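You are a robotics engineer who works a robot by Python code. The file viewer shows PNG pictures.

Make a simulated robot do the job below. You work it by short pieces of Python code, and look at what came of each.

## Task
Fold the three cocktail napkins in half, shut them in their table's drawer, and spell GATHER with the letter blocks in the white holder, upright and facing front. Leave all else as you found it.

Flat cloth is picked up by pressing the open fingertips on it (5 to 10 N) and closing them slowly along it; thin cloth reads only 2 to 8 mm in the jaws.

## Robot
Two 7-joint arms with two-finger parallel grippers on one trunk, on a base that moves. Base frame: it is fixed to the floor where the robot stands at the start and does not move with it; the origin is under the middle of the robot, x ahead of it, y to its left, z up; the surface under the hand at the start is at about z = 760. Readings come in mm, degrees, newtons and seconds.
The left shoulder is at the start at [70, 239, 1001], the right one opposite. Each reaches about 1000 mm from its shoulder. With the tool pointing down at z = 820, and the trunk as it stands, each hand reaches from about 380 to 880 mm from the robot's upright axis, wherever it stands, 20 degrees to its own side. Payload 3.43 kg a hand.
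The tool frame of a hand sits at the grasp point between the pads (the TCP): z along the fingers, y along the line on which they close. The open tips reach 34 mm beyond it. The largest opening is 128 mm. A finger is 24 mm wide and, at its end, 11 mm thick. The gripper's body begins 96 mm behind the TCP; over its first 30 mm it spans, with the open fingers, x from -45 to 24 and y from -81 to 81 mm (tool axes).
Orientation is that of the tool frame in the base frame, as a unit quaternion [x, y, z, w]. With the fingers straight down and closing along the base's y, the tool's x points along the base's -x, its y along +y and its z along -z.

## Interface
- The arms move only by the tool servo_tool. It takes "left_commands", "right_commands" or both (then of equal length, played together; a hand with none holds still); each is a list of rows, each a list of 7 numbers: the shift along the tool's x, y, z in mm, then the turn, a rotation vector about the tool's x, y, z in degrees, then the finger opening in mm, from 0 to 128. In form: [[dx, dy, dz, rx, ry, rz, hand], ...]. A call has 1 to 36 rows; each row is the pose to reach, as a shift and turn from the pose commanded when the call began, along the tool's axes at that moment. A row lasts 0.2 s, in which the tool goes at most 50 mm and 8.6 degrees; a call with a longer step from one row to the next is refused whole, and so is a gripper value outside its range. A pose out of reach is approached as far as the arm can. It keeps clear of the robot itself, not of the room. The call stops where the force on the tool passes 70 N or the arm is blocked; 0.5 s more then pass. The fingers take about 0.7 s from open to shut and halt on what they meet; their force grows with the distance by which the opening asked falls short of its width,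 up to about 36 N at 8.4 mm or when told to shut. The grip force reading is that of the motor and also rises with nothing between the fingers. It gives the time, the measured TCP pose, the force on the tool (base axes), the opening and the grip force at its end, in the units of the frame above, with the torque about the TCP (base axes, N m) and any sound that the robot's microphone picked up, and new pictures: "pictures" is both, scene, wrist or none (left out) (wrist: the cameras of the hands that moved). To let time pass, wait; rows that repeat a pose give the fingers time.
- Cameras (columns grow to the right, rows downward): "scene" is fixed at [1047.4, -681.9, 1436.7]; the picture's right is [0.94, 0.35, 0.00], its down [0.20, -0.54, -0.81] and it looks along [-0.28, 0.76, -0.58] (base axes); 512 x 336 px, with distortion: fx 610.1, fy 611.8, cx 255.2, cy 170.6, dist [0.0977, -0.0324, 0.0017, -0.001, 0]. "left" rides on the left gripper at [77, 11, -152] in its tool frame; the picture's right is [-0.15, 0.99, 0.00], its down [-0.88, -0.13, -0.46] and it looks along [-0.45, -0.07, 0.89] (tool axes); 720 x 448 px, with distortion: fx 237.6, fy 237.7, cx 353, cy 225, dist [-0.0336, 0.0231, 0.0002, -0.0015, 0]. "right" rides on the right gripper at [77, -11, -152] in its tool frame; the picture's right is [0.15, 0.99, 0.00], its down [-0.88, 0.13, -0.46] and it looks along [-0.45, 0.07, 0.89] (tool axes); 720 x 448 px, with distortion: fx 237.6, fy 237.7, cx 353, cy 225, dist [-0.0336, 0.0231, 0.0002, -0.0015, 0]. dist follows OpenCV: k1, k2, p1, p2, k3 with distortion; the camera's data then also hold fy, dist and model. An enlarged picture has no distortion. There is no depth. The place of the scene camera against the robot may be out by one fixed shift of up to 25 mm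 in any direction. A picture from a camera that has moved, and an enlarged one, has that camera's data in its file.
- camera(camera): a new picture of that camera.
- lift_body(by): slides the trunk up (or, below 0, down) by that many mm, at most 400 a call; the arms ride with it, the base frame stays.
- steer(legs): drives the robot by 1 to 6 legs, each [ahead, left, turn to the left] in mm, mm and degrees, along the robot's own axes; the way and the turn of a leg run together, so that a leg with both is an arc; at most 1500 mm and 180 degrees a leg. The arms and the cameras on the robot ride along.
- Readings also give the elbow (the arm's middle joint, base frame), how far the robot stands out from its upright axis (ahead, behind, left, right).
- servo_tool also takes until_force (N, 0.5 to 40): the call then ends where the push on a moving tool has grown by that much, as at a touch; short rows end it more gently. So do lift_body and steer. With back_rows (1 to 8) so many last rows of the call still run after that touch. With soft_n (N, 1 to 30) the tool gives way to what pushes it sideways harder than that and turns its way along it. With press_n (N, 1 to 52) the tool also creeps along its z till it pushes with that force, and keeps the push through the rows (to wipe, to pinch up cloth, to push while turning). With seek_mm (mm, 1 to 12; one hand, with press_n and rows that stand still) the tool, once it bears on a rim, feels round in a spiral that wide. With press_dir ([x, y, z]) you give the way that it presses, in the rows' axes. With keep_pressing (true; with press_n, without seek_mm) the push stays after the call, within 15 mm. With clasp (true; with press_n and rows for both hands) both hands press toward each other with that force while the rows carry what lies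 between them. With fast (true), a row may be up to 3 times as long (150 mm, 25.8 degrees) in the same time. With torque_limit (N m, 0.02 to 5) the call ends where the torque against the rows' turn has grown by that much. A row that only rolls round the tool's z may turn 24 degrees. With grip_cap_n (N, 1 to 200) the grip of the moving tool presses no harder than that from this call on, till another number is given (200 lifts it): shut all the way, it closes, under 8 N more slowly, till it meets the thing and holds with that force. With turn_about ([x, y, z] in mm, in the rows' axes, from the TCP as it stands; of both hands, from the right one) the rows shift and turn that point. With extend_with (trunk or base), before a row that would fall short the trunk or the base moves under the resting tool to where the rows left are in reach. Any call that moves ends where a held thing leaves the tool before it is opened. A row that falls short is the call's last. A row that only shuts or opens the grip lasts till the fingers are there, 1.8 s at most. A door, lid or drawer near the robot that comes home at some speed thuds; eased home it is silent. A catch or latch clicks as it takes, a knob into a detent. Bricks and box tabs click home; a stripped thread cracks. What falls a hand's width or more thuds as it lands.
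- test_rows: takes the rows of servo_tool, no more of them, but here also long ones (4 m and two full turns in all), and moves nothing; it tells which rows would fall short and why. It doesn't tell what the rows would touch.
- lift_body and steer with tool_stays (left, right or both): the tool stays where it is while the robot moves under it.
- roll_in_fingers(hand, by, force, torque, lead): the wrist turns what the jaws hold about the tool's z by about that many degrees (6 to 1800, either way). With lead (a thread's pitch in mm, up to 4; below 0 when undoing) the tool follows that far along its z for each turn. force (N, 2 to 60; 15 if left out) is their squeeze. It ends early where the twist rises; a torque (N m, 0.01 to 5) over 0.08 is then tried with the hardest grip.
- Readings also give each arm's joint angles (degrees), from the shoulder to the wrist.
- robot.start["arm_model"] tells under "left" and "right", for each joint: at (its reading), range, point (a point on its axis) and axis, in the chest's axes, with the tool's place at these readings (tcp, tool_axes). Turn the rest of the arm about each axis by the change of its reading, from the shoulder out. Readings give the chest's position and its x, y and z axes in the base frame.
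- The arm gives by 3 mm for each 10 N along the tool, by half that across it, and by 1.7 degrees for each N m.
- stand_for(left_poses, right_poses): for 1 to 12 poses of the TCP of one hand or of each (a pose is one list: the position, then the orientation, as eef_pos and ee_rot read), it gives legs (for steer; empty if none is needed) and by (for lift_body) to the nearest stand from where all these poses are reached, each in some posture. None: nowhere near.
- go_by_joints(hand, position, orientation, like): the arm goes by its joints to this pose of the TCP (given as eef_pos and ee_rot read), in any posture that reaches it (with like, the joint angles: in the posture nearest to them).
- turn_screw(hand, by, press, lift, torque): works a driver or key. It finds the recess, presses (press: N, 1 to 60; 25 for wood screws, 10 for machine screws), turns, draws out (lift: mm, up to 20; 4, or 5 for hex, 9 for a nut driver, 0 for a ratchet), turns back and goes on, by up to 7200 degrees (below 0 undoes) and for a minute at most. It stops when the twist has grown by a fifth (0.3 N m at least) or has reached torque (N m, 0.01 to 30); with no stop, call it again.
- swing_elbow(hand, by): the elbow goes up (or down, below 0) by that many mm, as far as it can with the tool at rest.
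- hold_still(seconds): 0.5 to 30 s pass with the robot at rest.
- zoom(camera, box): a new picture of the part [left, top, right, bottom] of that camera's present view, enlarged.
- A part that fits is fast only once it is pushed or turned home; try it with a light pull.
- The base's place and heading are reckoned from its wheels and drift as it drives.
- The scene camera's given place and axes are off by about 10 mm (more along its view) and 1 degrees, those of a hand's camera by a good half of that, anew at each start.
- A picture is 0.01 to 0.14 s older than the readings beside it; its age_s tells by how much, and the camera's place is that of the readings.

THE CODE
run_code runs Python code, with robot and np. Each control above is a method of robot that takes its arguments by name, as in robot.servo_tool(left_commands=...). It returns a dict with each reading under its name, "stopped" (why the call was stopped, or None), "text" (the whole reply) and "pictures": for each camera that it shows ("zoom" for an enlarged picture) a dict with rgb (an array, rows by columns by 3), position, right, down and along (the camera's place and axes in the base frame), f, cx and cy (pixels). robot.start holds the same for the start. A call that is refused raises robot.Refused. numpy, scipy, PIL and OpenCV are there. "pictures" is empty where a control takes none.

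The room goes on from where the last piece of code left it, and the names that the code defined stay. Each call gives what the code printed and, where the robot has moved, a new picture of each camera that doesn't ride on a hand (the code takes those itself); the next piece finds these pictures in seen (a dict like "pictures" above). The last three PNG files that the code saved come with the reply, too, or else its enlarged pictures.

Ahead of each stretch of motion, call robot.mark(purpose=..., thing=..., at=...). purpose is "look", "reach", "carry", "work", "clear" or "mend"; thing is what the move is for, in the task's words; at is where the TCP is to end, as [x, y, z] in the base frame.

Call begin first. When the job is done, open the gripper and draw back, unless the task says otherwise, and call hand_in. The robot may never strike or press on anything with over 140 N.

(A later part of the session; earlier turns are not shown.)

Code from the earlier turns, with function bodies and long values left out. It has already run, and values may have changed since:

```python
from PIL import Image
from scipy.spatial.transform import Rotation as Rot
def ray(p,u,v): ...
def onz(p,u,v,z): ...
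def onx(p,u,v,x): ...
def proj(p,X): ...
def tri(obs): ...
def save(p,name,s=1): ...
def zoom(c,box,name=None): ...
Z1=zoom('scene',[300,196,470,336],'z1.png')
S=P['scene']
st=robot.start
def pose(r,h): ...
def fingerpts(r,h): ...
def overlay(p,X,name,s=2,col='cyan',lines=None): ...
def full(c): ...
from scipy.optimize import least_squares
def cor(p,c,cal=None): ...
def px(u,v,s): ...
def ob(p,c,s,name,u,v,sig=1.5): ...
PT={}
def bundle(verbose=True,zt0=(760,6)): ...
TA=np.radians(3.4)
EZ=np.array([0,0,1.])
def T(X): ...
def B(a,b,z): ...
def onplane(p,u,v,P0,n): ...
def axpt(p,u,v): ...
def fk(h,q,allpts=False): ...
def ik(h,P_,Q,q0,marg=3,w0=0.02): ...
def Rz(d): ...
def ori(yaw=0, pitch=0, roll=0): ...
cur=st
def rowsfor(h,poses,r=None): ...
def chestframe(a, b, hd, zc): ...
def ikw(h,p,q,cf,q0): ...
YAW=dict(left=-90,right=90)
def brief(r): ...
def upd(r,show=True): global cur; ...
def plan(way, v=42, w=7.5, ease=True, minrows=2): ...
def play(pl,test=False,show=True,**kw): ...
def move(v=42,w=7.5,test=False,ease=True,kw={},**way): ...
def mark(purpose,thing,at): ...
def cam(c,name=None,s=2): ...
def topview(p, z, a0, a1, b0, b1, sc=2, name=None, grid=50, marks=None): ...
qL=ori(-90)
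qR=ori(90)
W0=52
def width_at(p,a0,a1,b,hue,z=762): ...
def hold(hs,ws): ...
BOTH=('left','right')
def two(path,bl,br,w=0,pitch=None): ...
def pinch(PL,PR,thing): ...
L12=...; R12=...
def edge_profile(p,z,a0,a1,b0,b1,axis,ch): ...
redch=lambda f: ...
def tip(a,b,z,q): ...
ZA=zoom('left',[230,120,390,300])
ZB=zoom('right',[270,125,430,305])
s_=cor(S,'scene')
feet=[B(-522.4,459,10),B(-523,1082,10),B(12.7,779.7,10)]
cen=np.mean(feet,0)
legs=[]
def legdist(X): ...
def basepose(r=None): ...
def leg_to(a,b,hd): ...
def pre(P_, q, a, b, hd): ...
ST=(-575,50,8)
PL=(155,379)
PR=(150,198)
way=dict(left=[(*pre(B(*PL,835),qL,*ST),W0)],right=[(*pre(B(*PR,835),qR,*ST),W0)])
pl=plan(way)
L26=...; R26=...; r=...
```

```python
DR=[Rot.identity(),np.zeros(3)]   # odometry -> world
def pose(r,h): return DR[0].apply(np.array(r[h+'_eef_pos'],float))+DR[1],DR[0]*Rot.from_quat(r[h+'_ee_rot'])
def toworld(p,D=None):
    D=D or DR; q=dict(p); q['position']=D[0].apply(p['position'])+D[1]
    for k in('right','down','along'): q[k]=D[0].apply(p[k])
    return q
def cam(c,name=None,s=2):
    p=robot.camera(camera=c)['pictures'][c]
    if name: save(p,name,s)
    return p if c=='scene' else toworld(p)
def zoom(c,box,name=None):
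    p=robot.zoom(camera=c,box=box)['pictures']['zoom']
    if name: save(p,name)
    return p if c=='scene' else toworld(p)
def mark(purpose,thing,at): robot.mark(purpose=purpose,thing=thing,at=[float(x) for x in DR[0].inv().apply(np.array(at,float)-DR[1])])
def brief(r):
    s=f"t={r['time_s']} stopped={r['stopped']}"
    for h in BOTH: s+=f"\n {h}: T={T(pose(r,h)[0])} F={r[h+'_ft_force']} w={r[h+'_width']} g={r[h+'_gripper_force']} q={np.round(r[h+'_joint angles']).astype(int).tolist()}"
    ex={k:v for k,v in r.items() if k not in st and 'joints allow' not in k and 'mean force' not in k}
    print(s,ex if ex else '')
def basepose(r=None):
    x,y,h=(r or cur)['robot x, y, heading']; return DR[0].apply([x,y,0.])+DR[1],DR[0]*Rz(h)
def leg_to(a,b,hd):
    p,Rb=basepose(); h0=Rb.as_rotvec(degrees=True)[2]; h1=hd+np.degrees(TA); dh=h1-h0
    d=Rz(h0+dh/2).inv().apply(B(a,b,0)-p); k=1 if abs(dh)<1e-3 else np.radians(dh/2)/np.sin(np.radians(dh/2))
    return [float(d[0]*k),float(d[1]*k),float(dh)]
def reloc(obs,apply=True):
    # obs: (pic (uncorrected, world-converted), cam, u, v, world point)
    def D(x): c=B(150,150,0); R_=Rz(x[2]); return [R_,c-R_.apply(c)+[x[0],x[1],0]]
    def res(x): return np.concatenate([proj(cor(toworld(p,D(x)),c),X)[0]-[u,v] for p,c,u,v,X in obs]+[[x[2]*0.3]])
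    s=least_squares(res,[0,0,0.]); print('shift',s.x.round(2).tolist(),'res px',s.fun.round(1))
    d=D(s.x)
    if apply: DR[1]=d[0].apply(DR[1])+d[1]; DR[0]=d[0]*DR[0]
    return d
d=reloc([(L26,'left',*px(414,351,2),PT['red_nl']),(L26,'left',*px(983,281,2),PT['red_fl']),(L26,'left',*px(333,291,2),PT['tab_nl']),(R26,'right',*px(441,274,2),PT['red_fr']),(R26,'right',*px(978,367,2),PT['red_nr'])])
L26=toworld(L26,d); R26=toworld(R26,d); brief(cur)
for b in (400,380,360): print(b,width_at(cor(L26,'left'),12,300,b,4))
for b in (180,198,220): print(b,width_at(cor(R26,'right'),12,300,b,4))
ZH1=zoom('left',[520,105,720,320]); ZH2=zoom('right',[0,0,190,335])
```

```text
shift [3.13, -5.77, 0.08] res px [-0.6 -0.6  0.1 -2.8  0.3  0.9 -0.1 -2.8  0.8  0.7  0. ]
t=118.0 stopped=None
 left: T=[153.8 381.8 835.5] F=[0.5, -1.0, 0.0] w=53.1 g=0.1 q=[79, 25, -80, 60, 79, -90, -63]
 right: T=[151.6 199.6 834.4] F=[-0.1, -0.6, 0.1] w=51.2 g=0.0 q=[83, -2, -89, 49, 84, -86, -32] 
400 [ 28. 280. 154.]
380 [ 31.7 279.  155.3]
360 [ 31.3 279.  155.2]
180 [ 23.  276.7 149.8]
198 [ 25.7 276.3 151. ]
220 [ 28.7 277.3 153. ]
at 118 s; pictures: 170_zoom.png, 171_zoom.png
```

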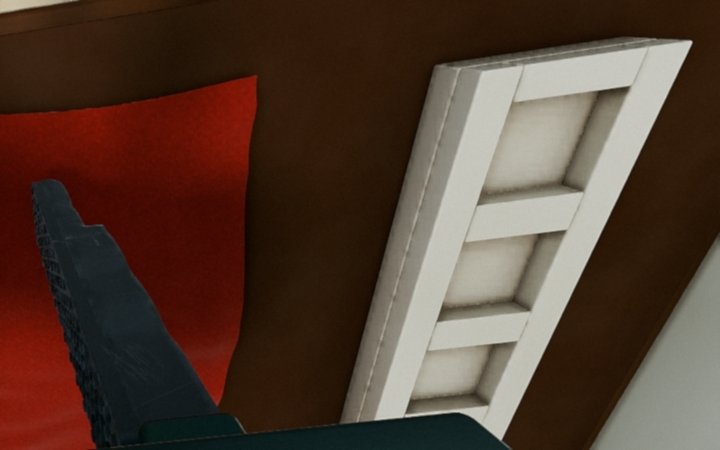

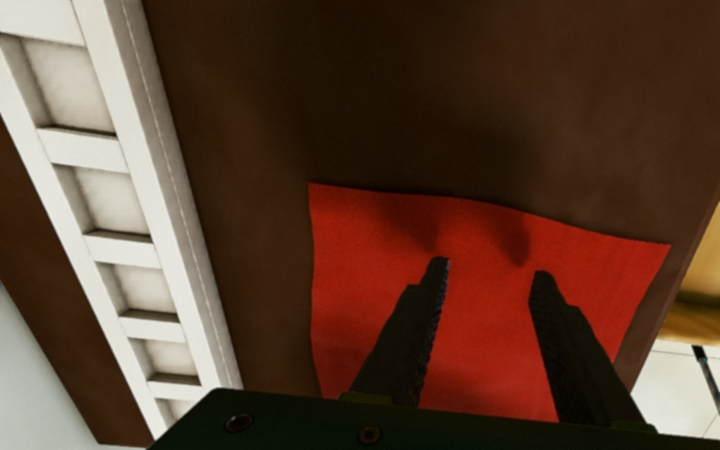

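```python
PL=(155,380); PR=(150.5,198)
mark('reach','red napkin',B(*PR,795))
r=move(left=[(B(*PL,800),qL,W0)],right=[(B(*PR,800),qR,W0)],v=16,kw=dict(show=False))
r=play(hold(BOTH,[W0]*6),press_n=7)
print([round(float(pose(cur,h)[1].apply([0,1,0])[2]),4) for h in BOTH])
if min(r['left_ft_force'][2],r['right_ft_force'][2])>4.5:
    mark('work','red napkin',B(*PR,795))
    r=play(hold(BOTH,[47,42,37,32,27,22,17,12,6,0,0]),press_n=7)
L27=cam('left','z1.png'); R27=cam('right','z2.png'); ZY=zoom('scene',[200,70,370,175]); save(ZY,'z3.png',2)
```

```text
t=120.8 stopped=None
 left: T=[154.8 380.4 795.6] F=[-1.1, 0.6, 8.1] w=50.5 g=2.2 q=[76, 23, -80, 57, 77, -86, -65]
 right: T=[150.5 197.6 795.2] F=[-0.5, 0.1, 8.3] w=51.2 g=0.2 q=[80, -2, -89, 47, 82, -84, -32] 
[0.0015, -0.0001]
t=129.8 stopped=None
 left: T=[155.  379.4 795.6] F=[0.7, -0.7, 7.6] w=2.0 g=33.0 q=[76, 23, -80, 58, 77, -87, -65]
 right: T=[150.4 198.2 795.2] F=[0.3, -0.5, 6.6] w=2.3 g=13.4 q=[80, -2, -89, 47, 81, -84, -32]
at 130 s; pictures: scene, z1.png, z2.png, z3.png
```

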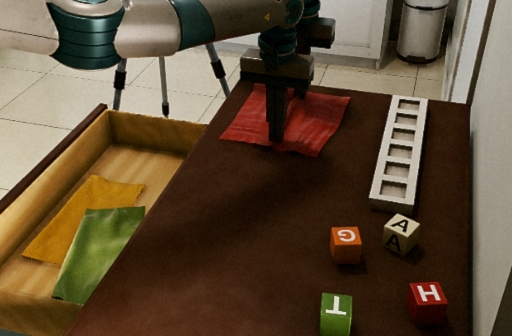

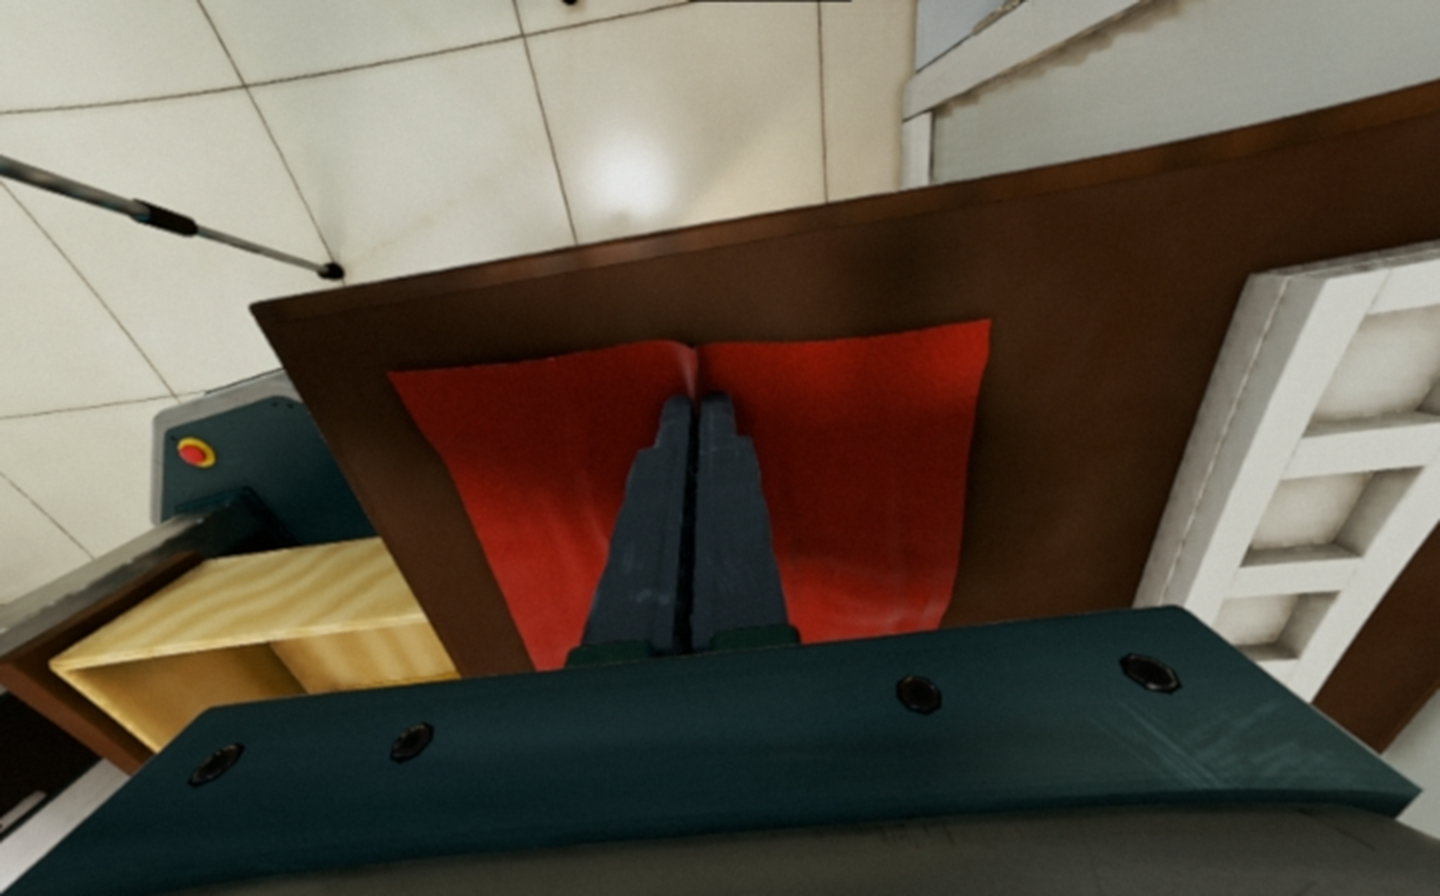

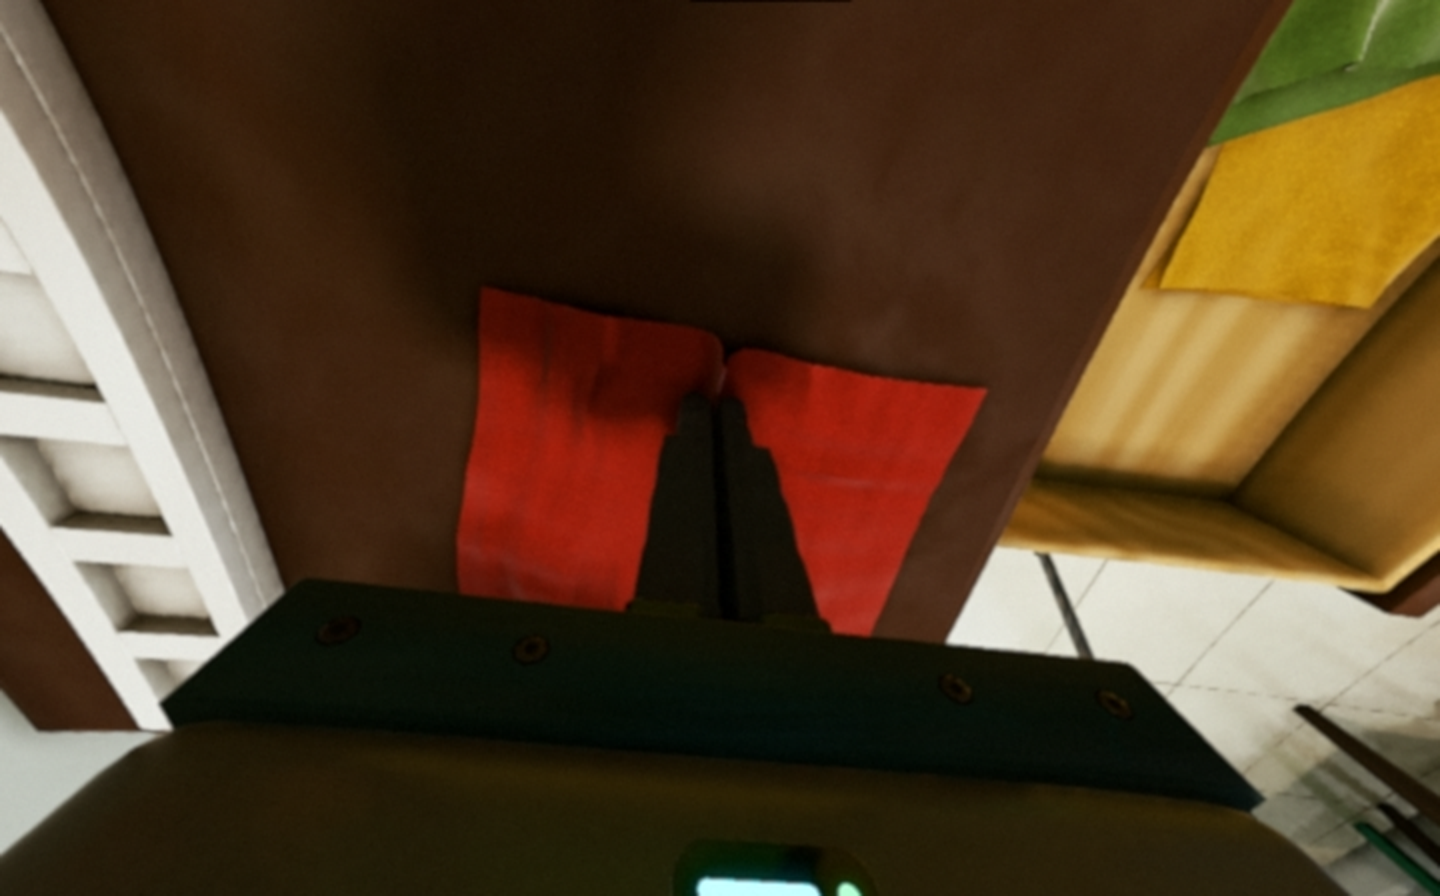

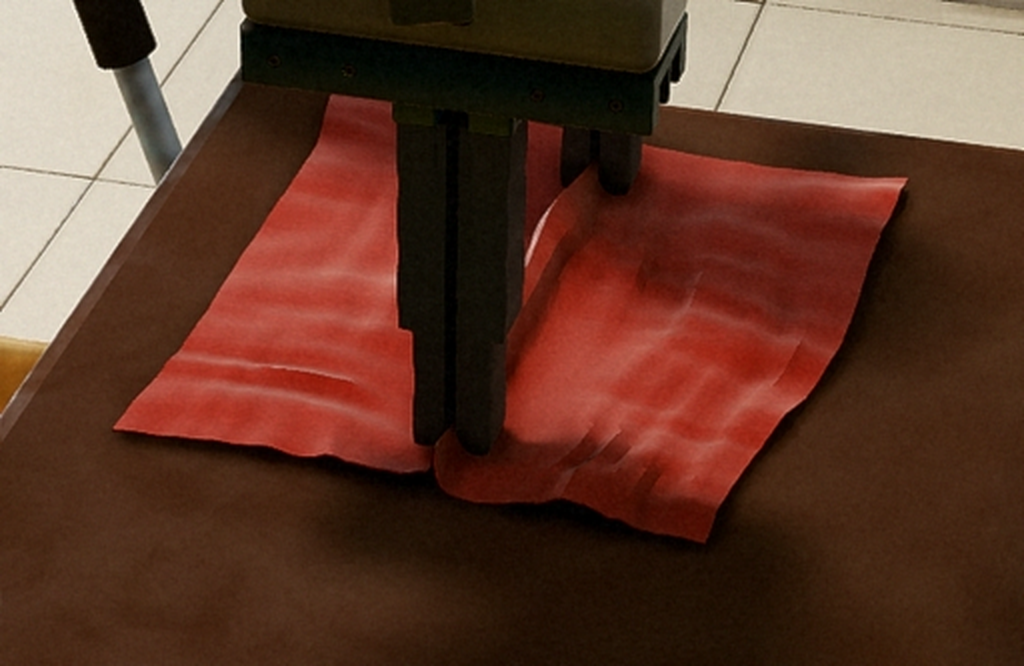

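```python
for n,p,c,uv in[('red_nl',L27,'left',(388,372)),('red_fl',L27,'left',(991,319)),('red_nr',R27,'right',(987,389)),('red_fr',R27,'right',(481,287))]:
    X=T(onz(cor(p,c),*px(*uv,2),762.3)); print(n,X,X-T(PT[n]))
ZP1=zoom('right',[325,150,395,215],'z1.png'); ZP2=zoom('left',[312,150,382,215],'z2.png'); ZP3=zoom('scene',[250,125,310,165]); save(ZP3,'z3.png',2)
```

```text
red_nl [ 41.2 417.1 762.3] [15.  -0.9 -0.4]
red_fl [263.4 404.4 762.3] [-14.8 -11.   -0.4]
red_nr [ 41.7 167.8 762.3] [19.2 -1.4  0.7]
red_fr [241.1 157.2 762.3] [-33.4  -4.9  -0.4]
at 130 s; pictures: z1.png, z2.png, z3.png
```

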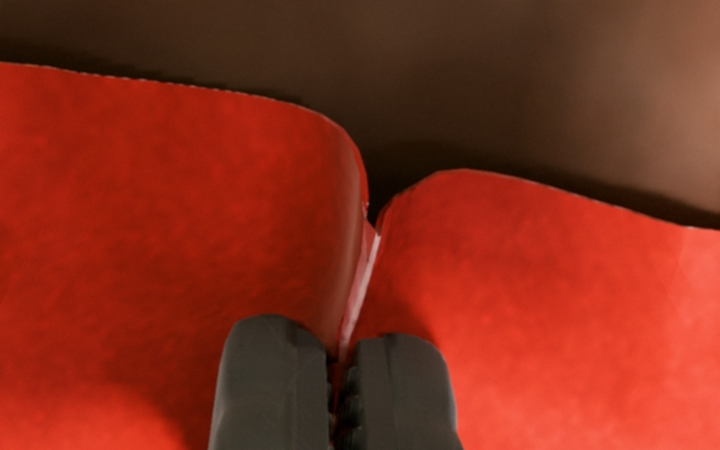

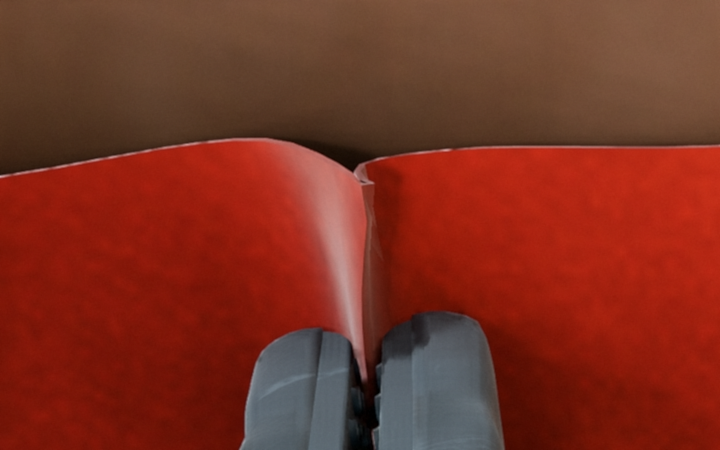

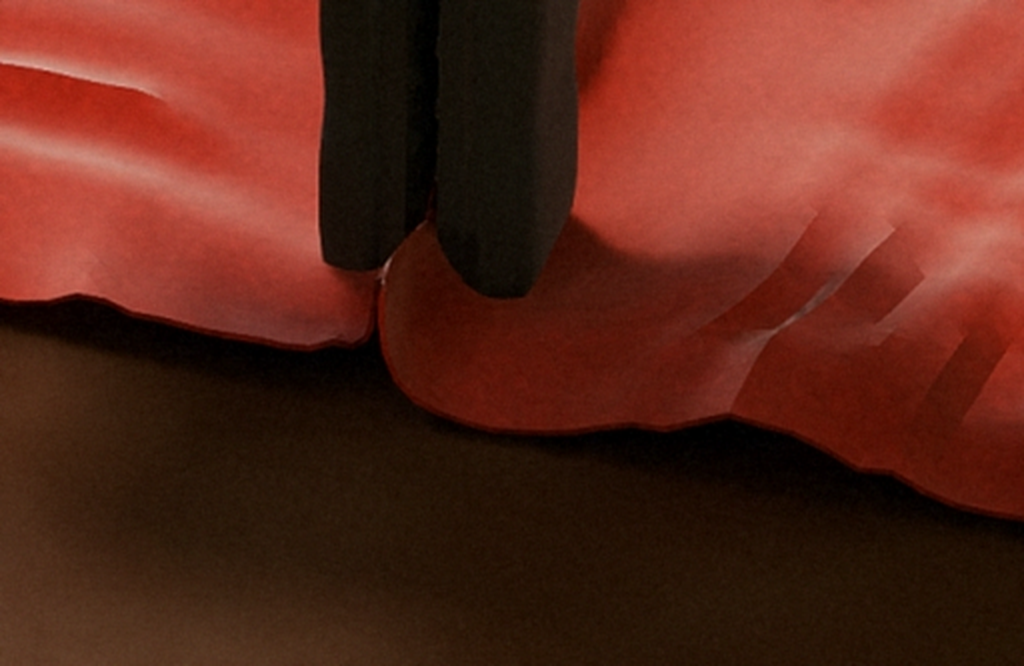

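```python
pL=T(pose(cur,'left')[0]);pR=T(pose(cur,'right')[0])
mark('work','red napkin',B(*PR,932))
r=move(left=[(B(pL[0],pL[1]-.5,934),qL,0)],right=[(B(pR[0],pR[1]+.5,934),qR,0)],v=17)
ZG1=zoom('left',[280,115,420,245],'z1.png'); ZG2=zoom('right',[290,120,430,250],'z2.png'); ZY=zoom('scene',[210,30,350,165]); save(ZY,'z3.png',2)
L28=cam('left');R28=cam('right'); ZH3=zoom('left',[480,120,680,320]); ZH4=zoom('right',[20,0,260,300])
```

```text
t=132.4 stopped=None
 left: T=[154.9 379.3 930.4] F=[0.4, -1.3, 0.1] w=2.0 g=32.9 q=[85, 25, -76, 62, 80, -98, -63]
 right: T=[150.3 198.  930.2] F=[-0.1, 0.1, -0.8] w=2.0 g=13.0 q=[89, -1, -84, 52, 85, -94, -29]
at 133 s; pictures: scene, z1.png, z2.png, z3.png
```

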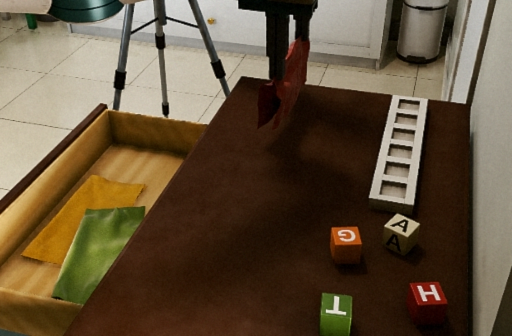

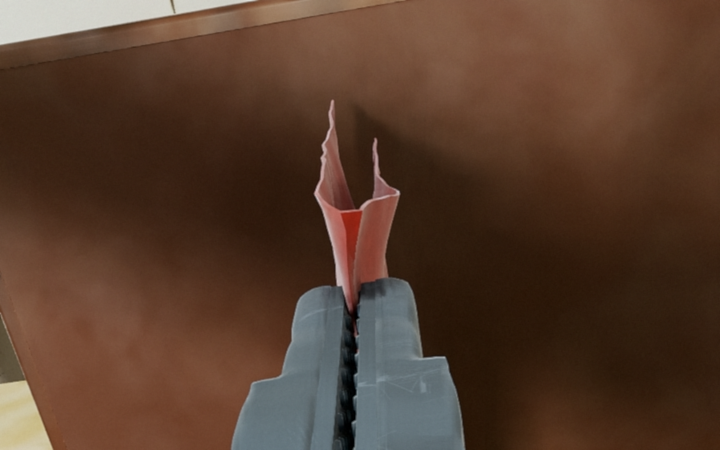

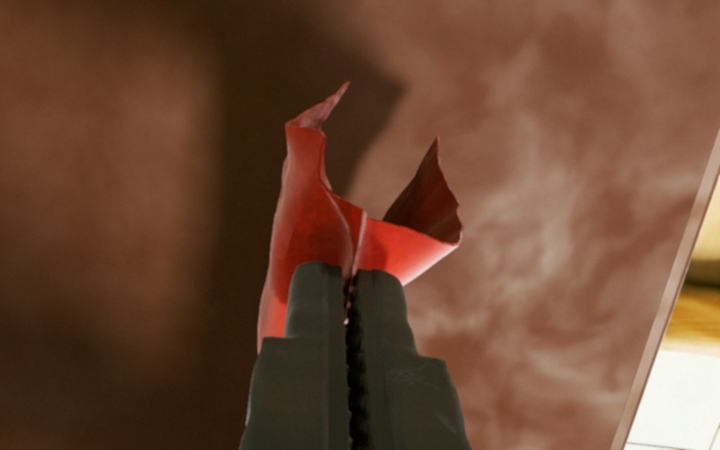

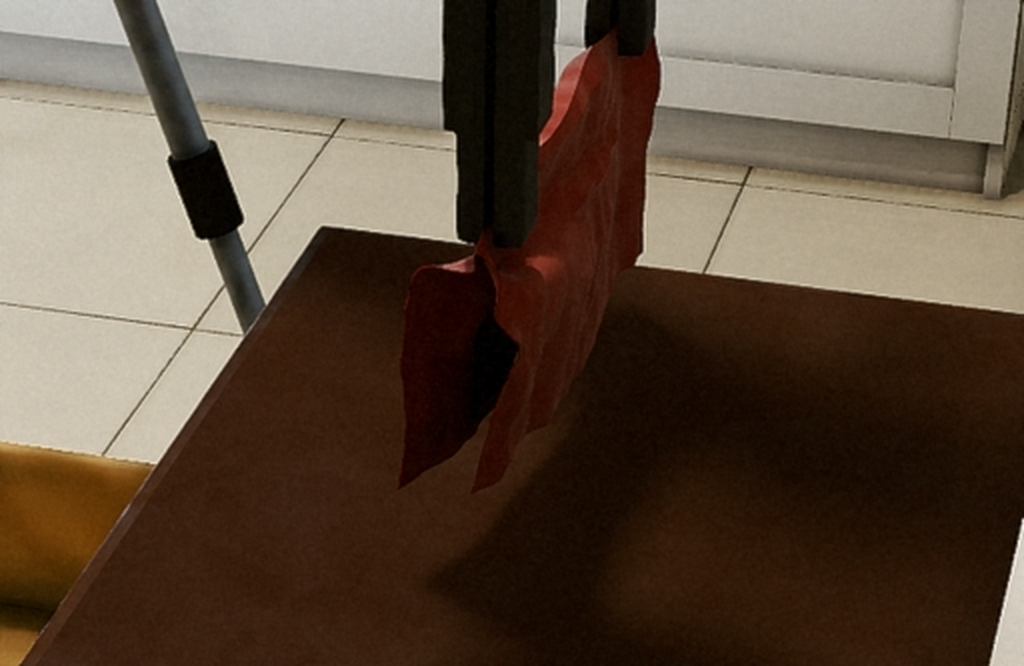

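```python
g2=cor(ZG2,'right'); zy=cor(ZY,'scene')
print('R near',T(tri([(g2,438,136),(zy,*px(400,489,2))])[0]),'R far',T(tri([(g2,350,82),(zy,*px(472,492,2))])[0]))
bl,br=211,30.2
way=dict(left=[(B(40,275,932),qL,0)],right=[(B(38,275-180.8,932),qR,0)])
w2=two([(-24,895),(-27,800),(-85,745),(-127,710),(-141,700)],bl,br)
for h in BOTH: way[h]+=w2[h]
mark('carry','red napkin',B(-141,br,700))
pl=plan(way,v=20); r=play(pl,test=True)
if 'short' not in r['text']:
    r=play(pl); print(T(r['left_elbow']))
    L29=cam('left','z1.png'); R29=cam('right','z2.png'); ZY=zoom('scene',[30,110,220,280]); save(ZY,'z3.png',2)
```

```text
R near [119.1 171.7 794.6] R far [152.  156.9 807.5]
27 rows: every row is in reach
t=139.7 stopped=None
 left: T=[-142.6  212.2  701.2] F=[0.8, -2.0, -0.2] w=2.0 g=32.8 q=[60, 32, -89, 119, 60, -89, -12]
 right: T=[-140.    30.2  699.2] F=[-0.1, 0.9, 0.5] w=2.0 g=12.5 q=[64, 29, -97, 121, 60, -85, 13] 
[-241.5  542.9  961. ]
at 140 s; pictures: scene, z1.png, z2.png, z3.png
```

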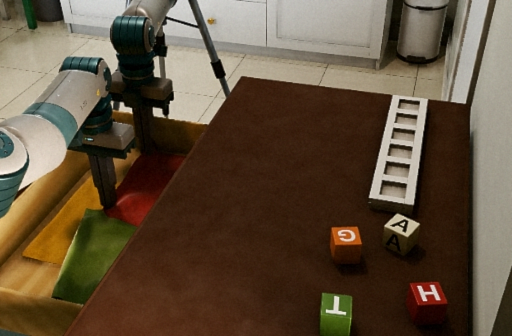

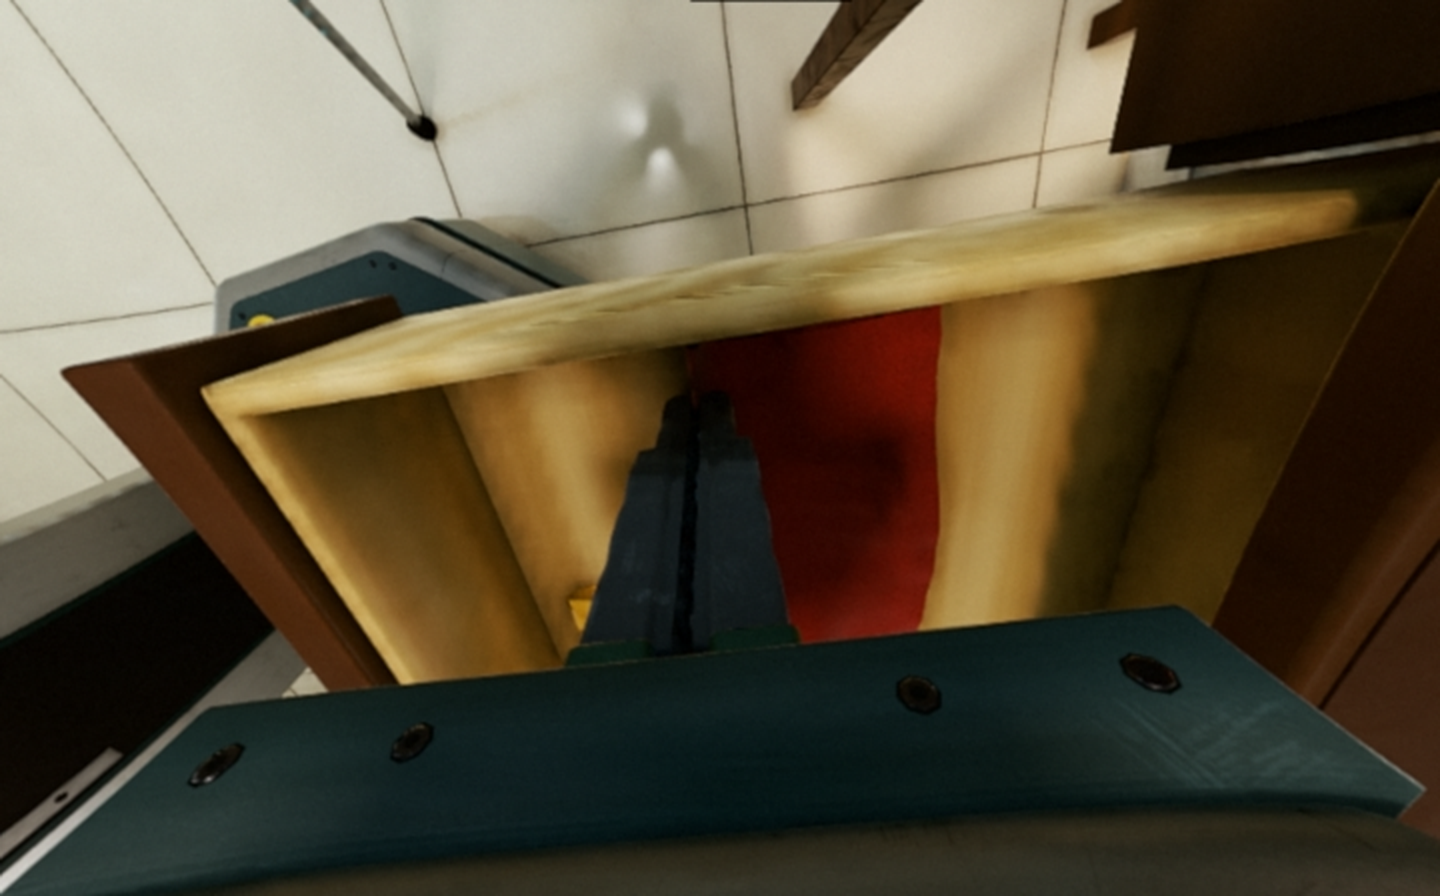

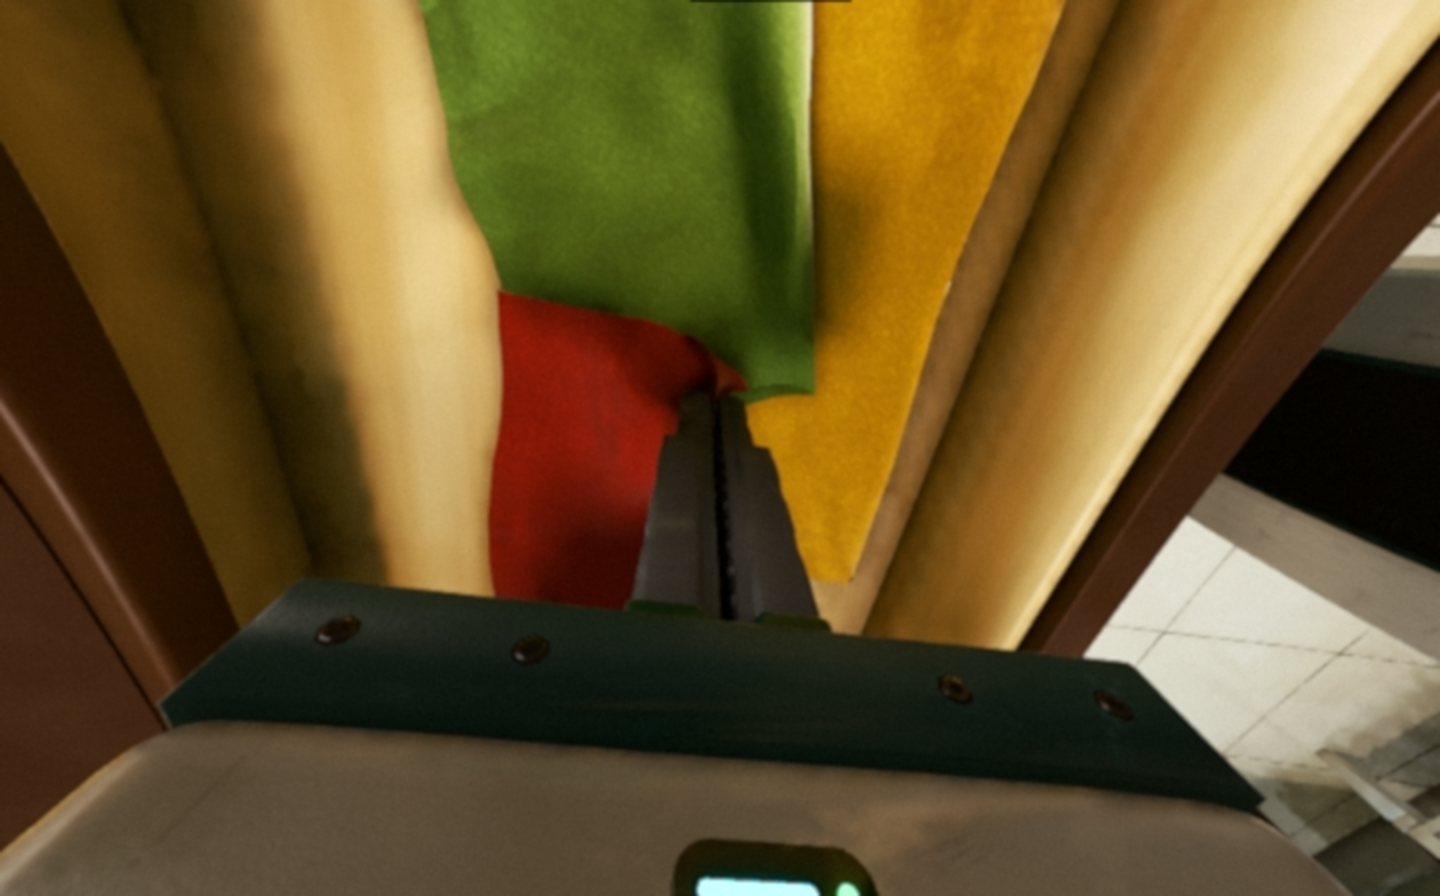

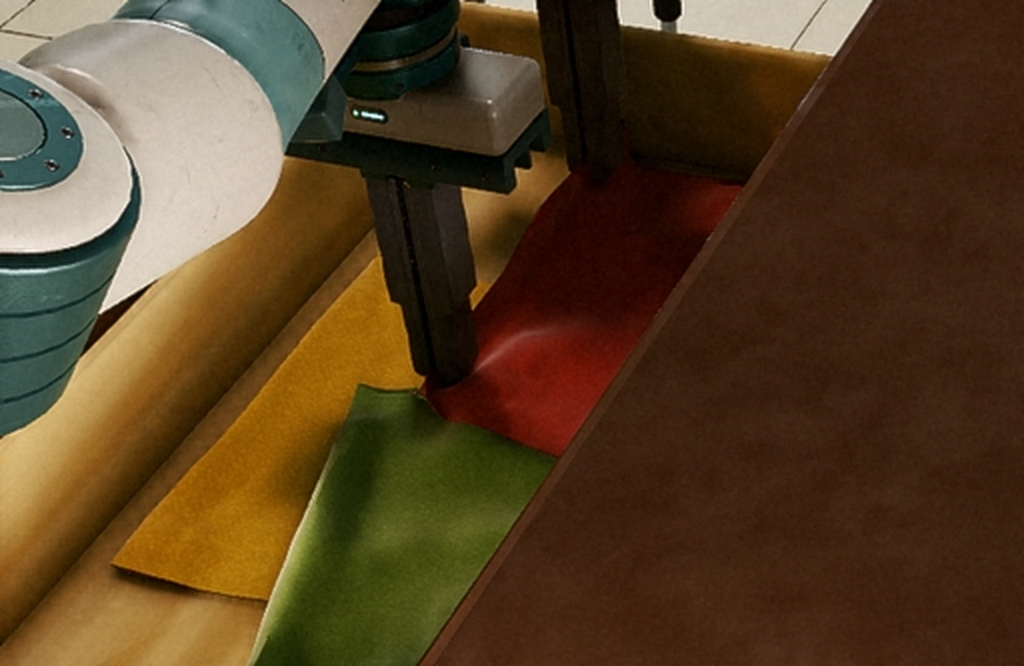

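```python
mark('clear','red napkin',B(-150,br,825))
r=play(hold(BOTH,[20]),show=False)
way=two([(-147,717),(-149,765),(-150,825)],bl,br,w=[20,20,60])
way['left'][-1]=(B(-155,bl-25,825),ori(-75),60)
r=move(**way,v=24)
L30=cam('left','z1.png'); R30=cam('right','z2.png'); ZY=zoom('scene',[10,120,220,320]); save(ZY,'z3.png',2)
```

```text
t=142.3 stopped=None
 left: T=[-155.   185.   825.2] F=[0.1, -0.6, -0.3] w=60.4 g=0.1 q=[70, 28, -83, 128, 74, -99, 14]
 right: T=[-150.6   29.8  824.6] F=[0.2, -0.3, -0.5] w=59.7 g=0.1 q=[74, 28, -89, 131, 75, -94, 20]
at 142 s; pictures: scene, z1.png, z2.png, z3.png
```

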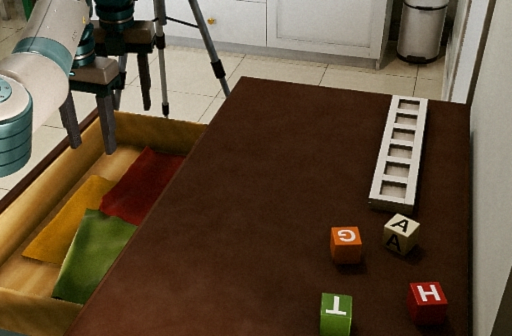

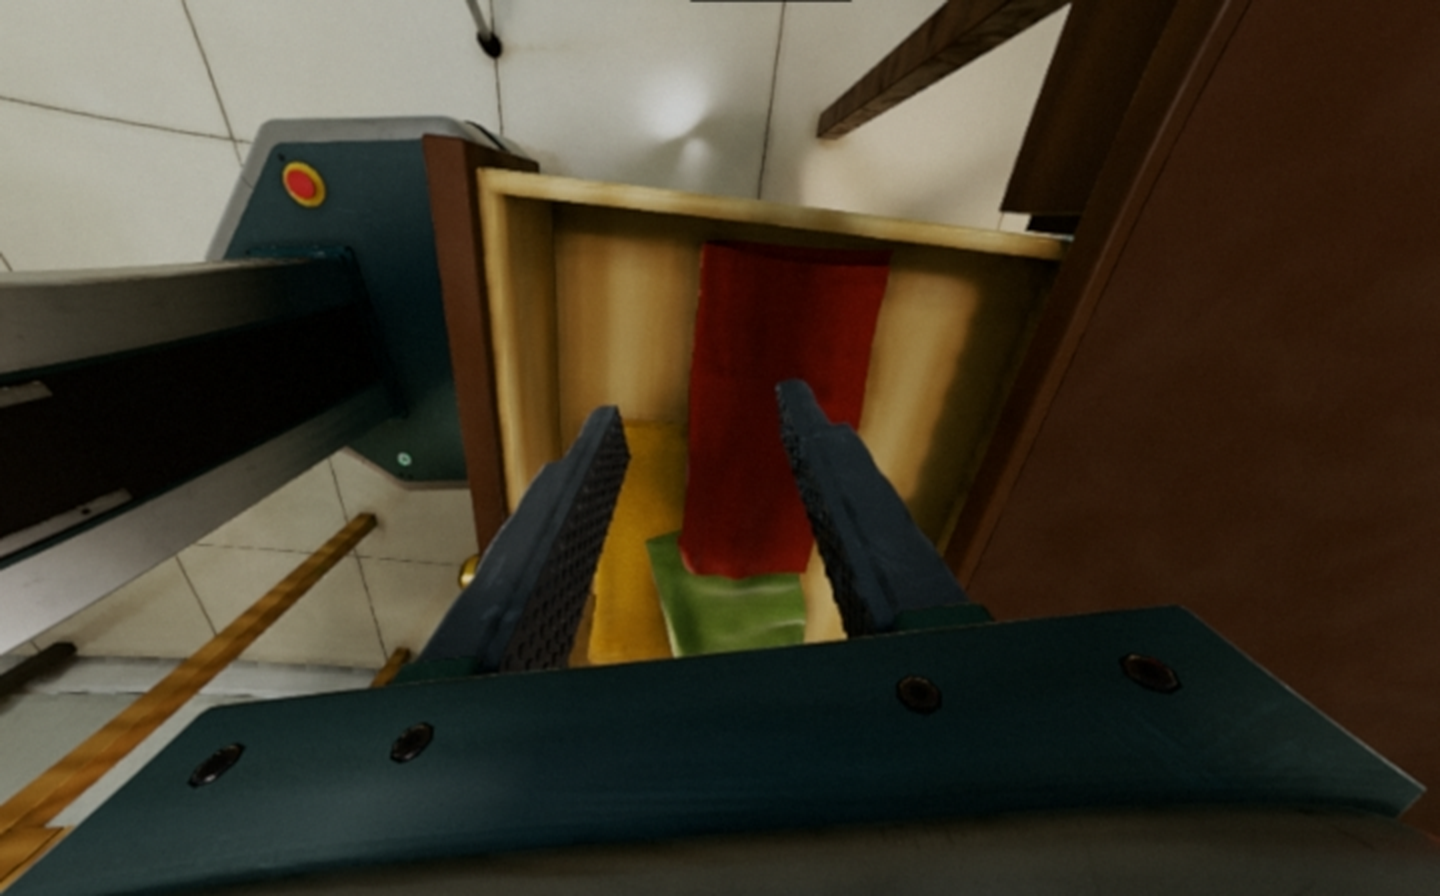

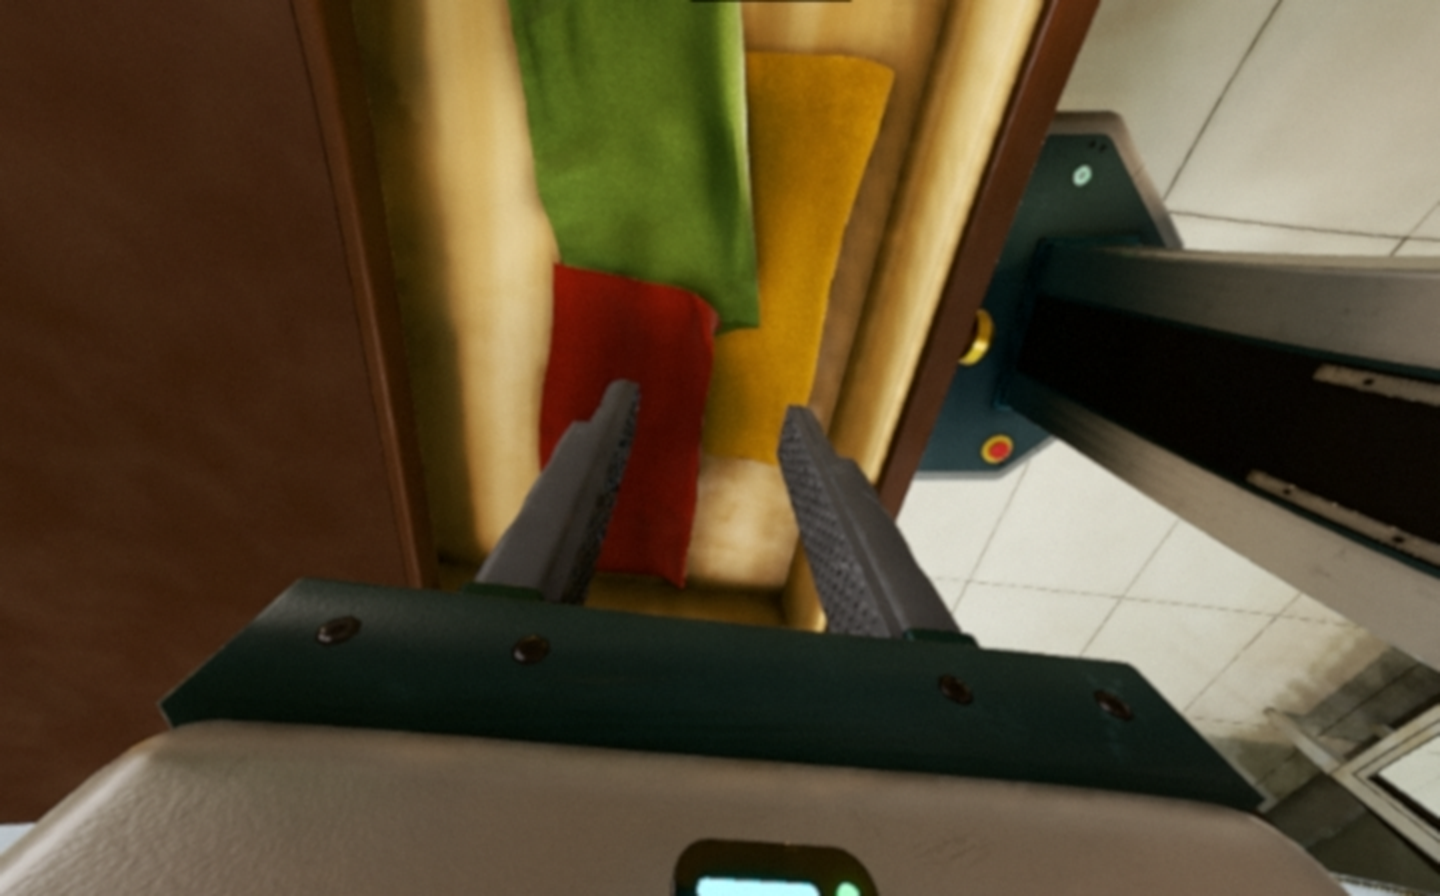

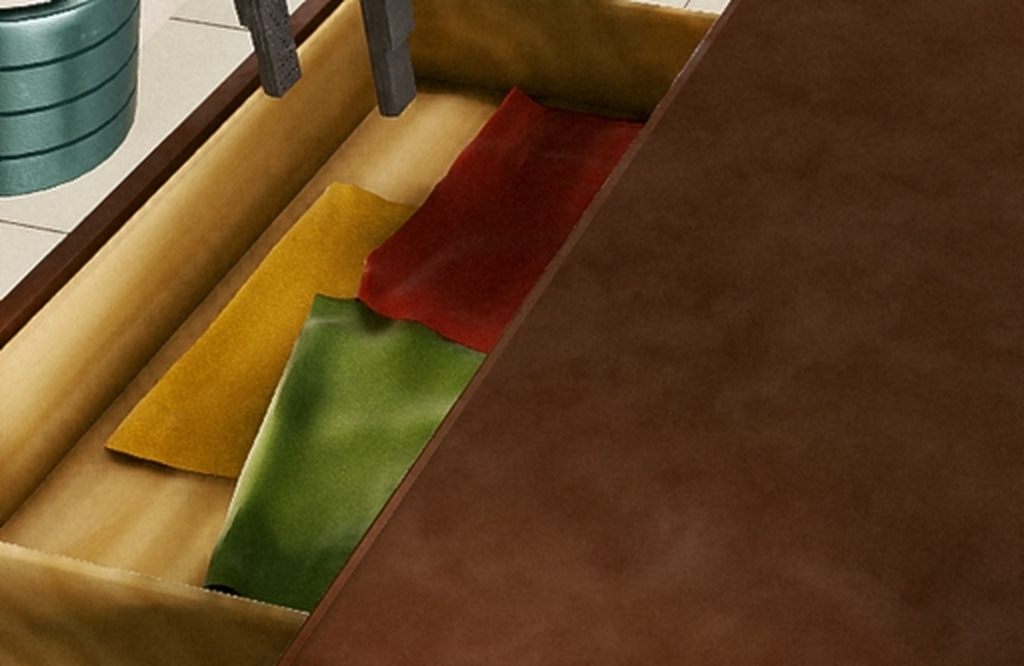

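```python
ZA=zoom('left',[320,105,470,300]); ZB=zoom('right',[245,115,400,305])
def bright(p,k=1.6): q=dict(p); q['rgb']=(255*(p['rgb']/255.)**(1/k)).astype(np.uint8); return q
topview(bright(cor(ZA,'left')),651,-200,0,-40,280,3.5,'z1.png',grid=20); topview(bright(cor(ZB,'right')),651,-200,0,-40,280,3.5,'z2.png',grid=20)
ZC_=zoom('left',[345,110,455,150]); ZC2=zoom('right',[265,120,375,190])
Image.fromarray(np.vstack([bright(ZC_)['rgb'],bright(ZC2)['rgb']])).save('z3.png')
```

```text
at 142 s; pictures: z1.png, z2.png, z3.png
```

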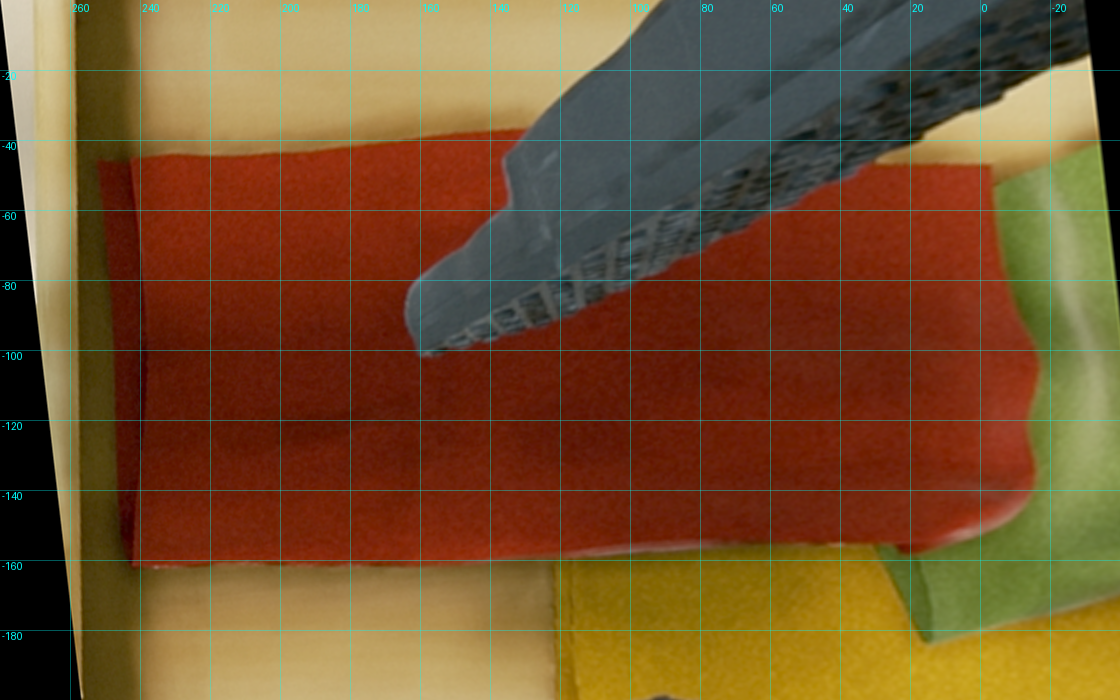

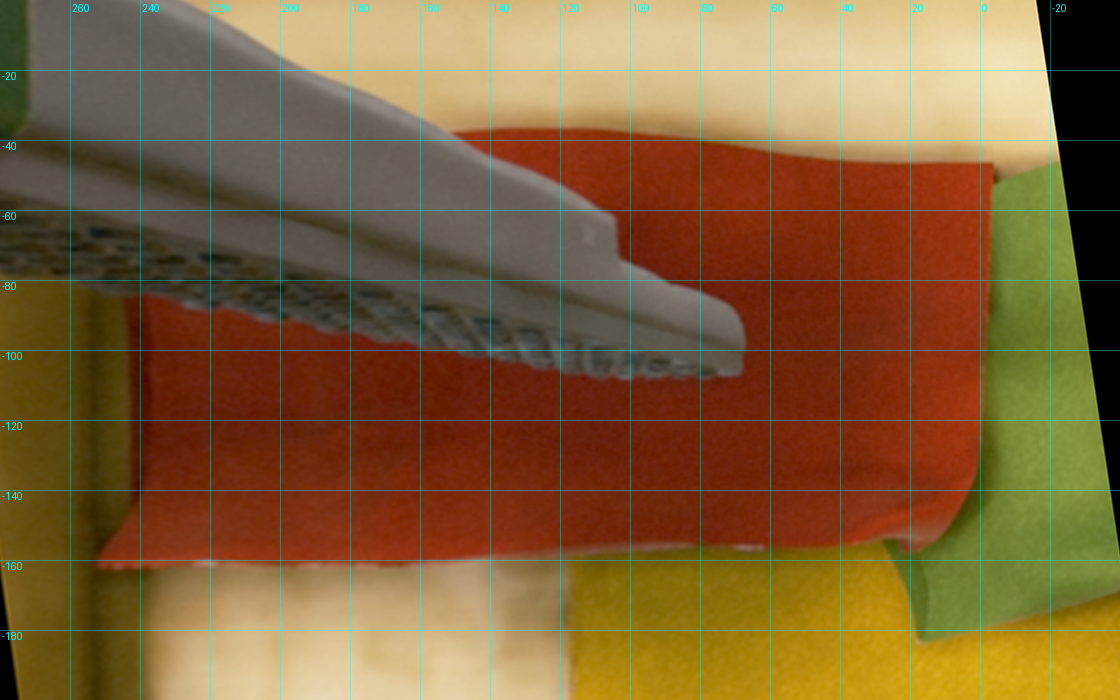

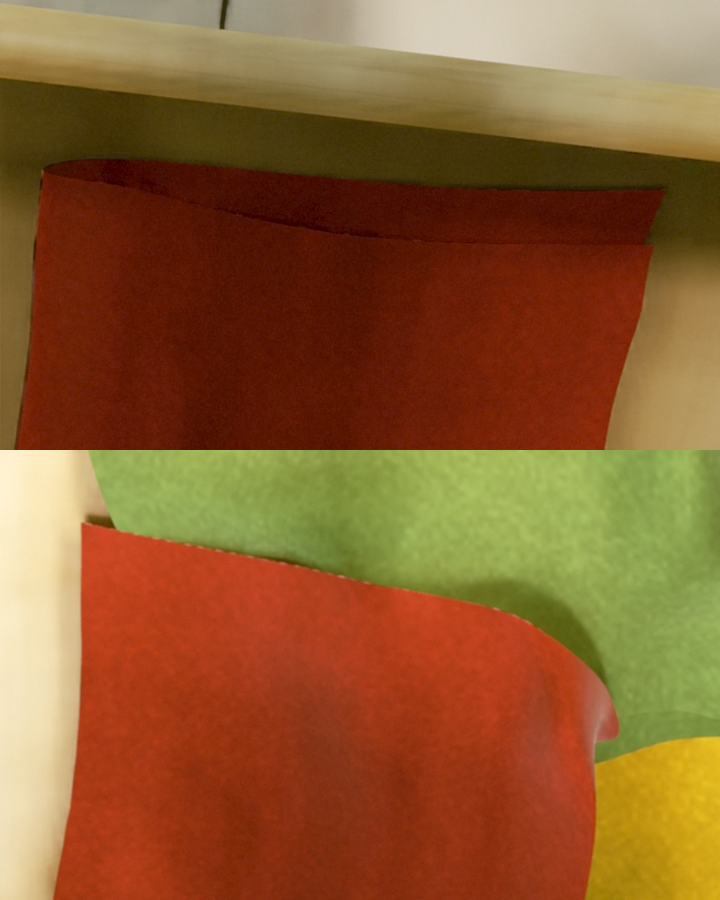

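```python
topview(cor(L12,'left'),799,290,500,-360,0,3,'z1.png',grid=20); topview(cor(R12,'right'),799,290,500,-360,0,3,'z2.png',grid=20); topview(cor(Z1,'scene'),799,290,500,-360,0,3,'z3.png',grid=20);
```

```text
at 142 s; pictures: z1.png, z2.png, z3.png
```

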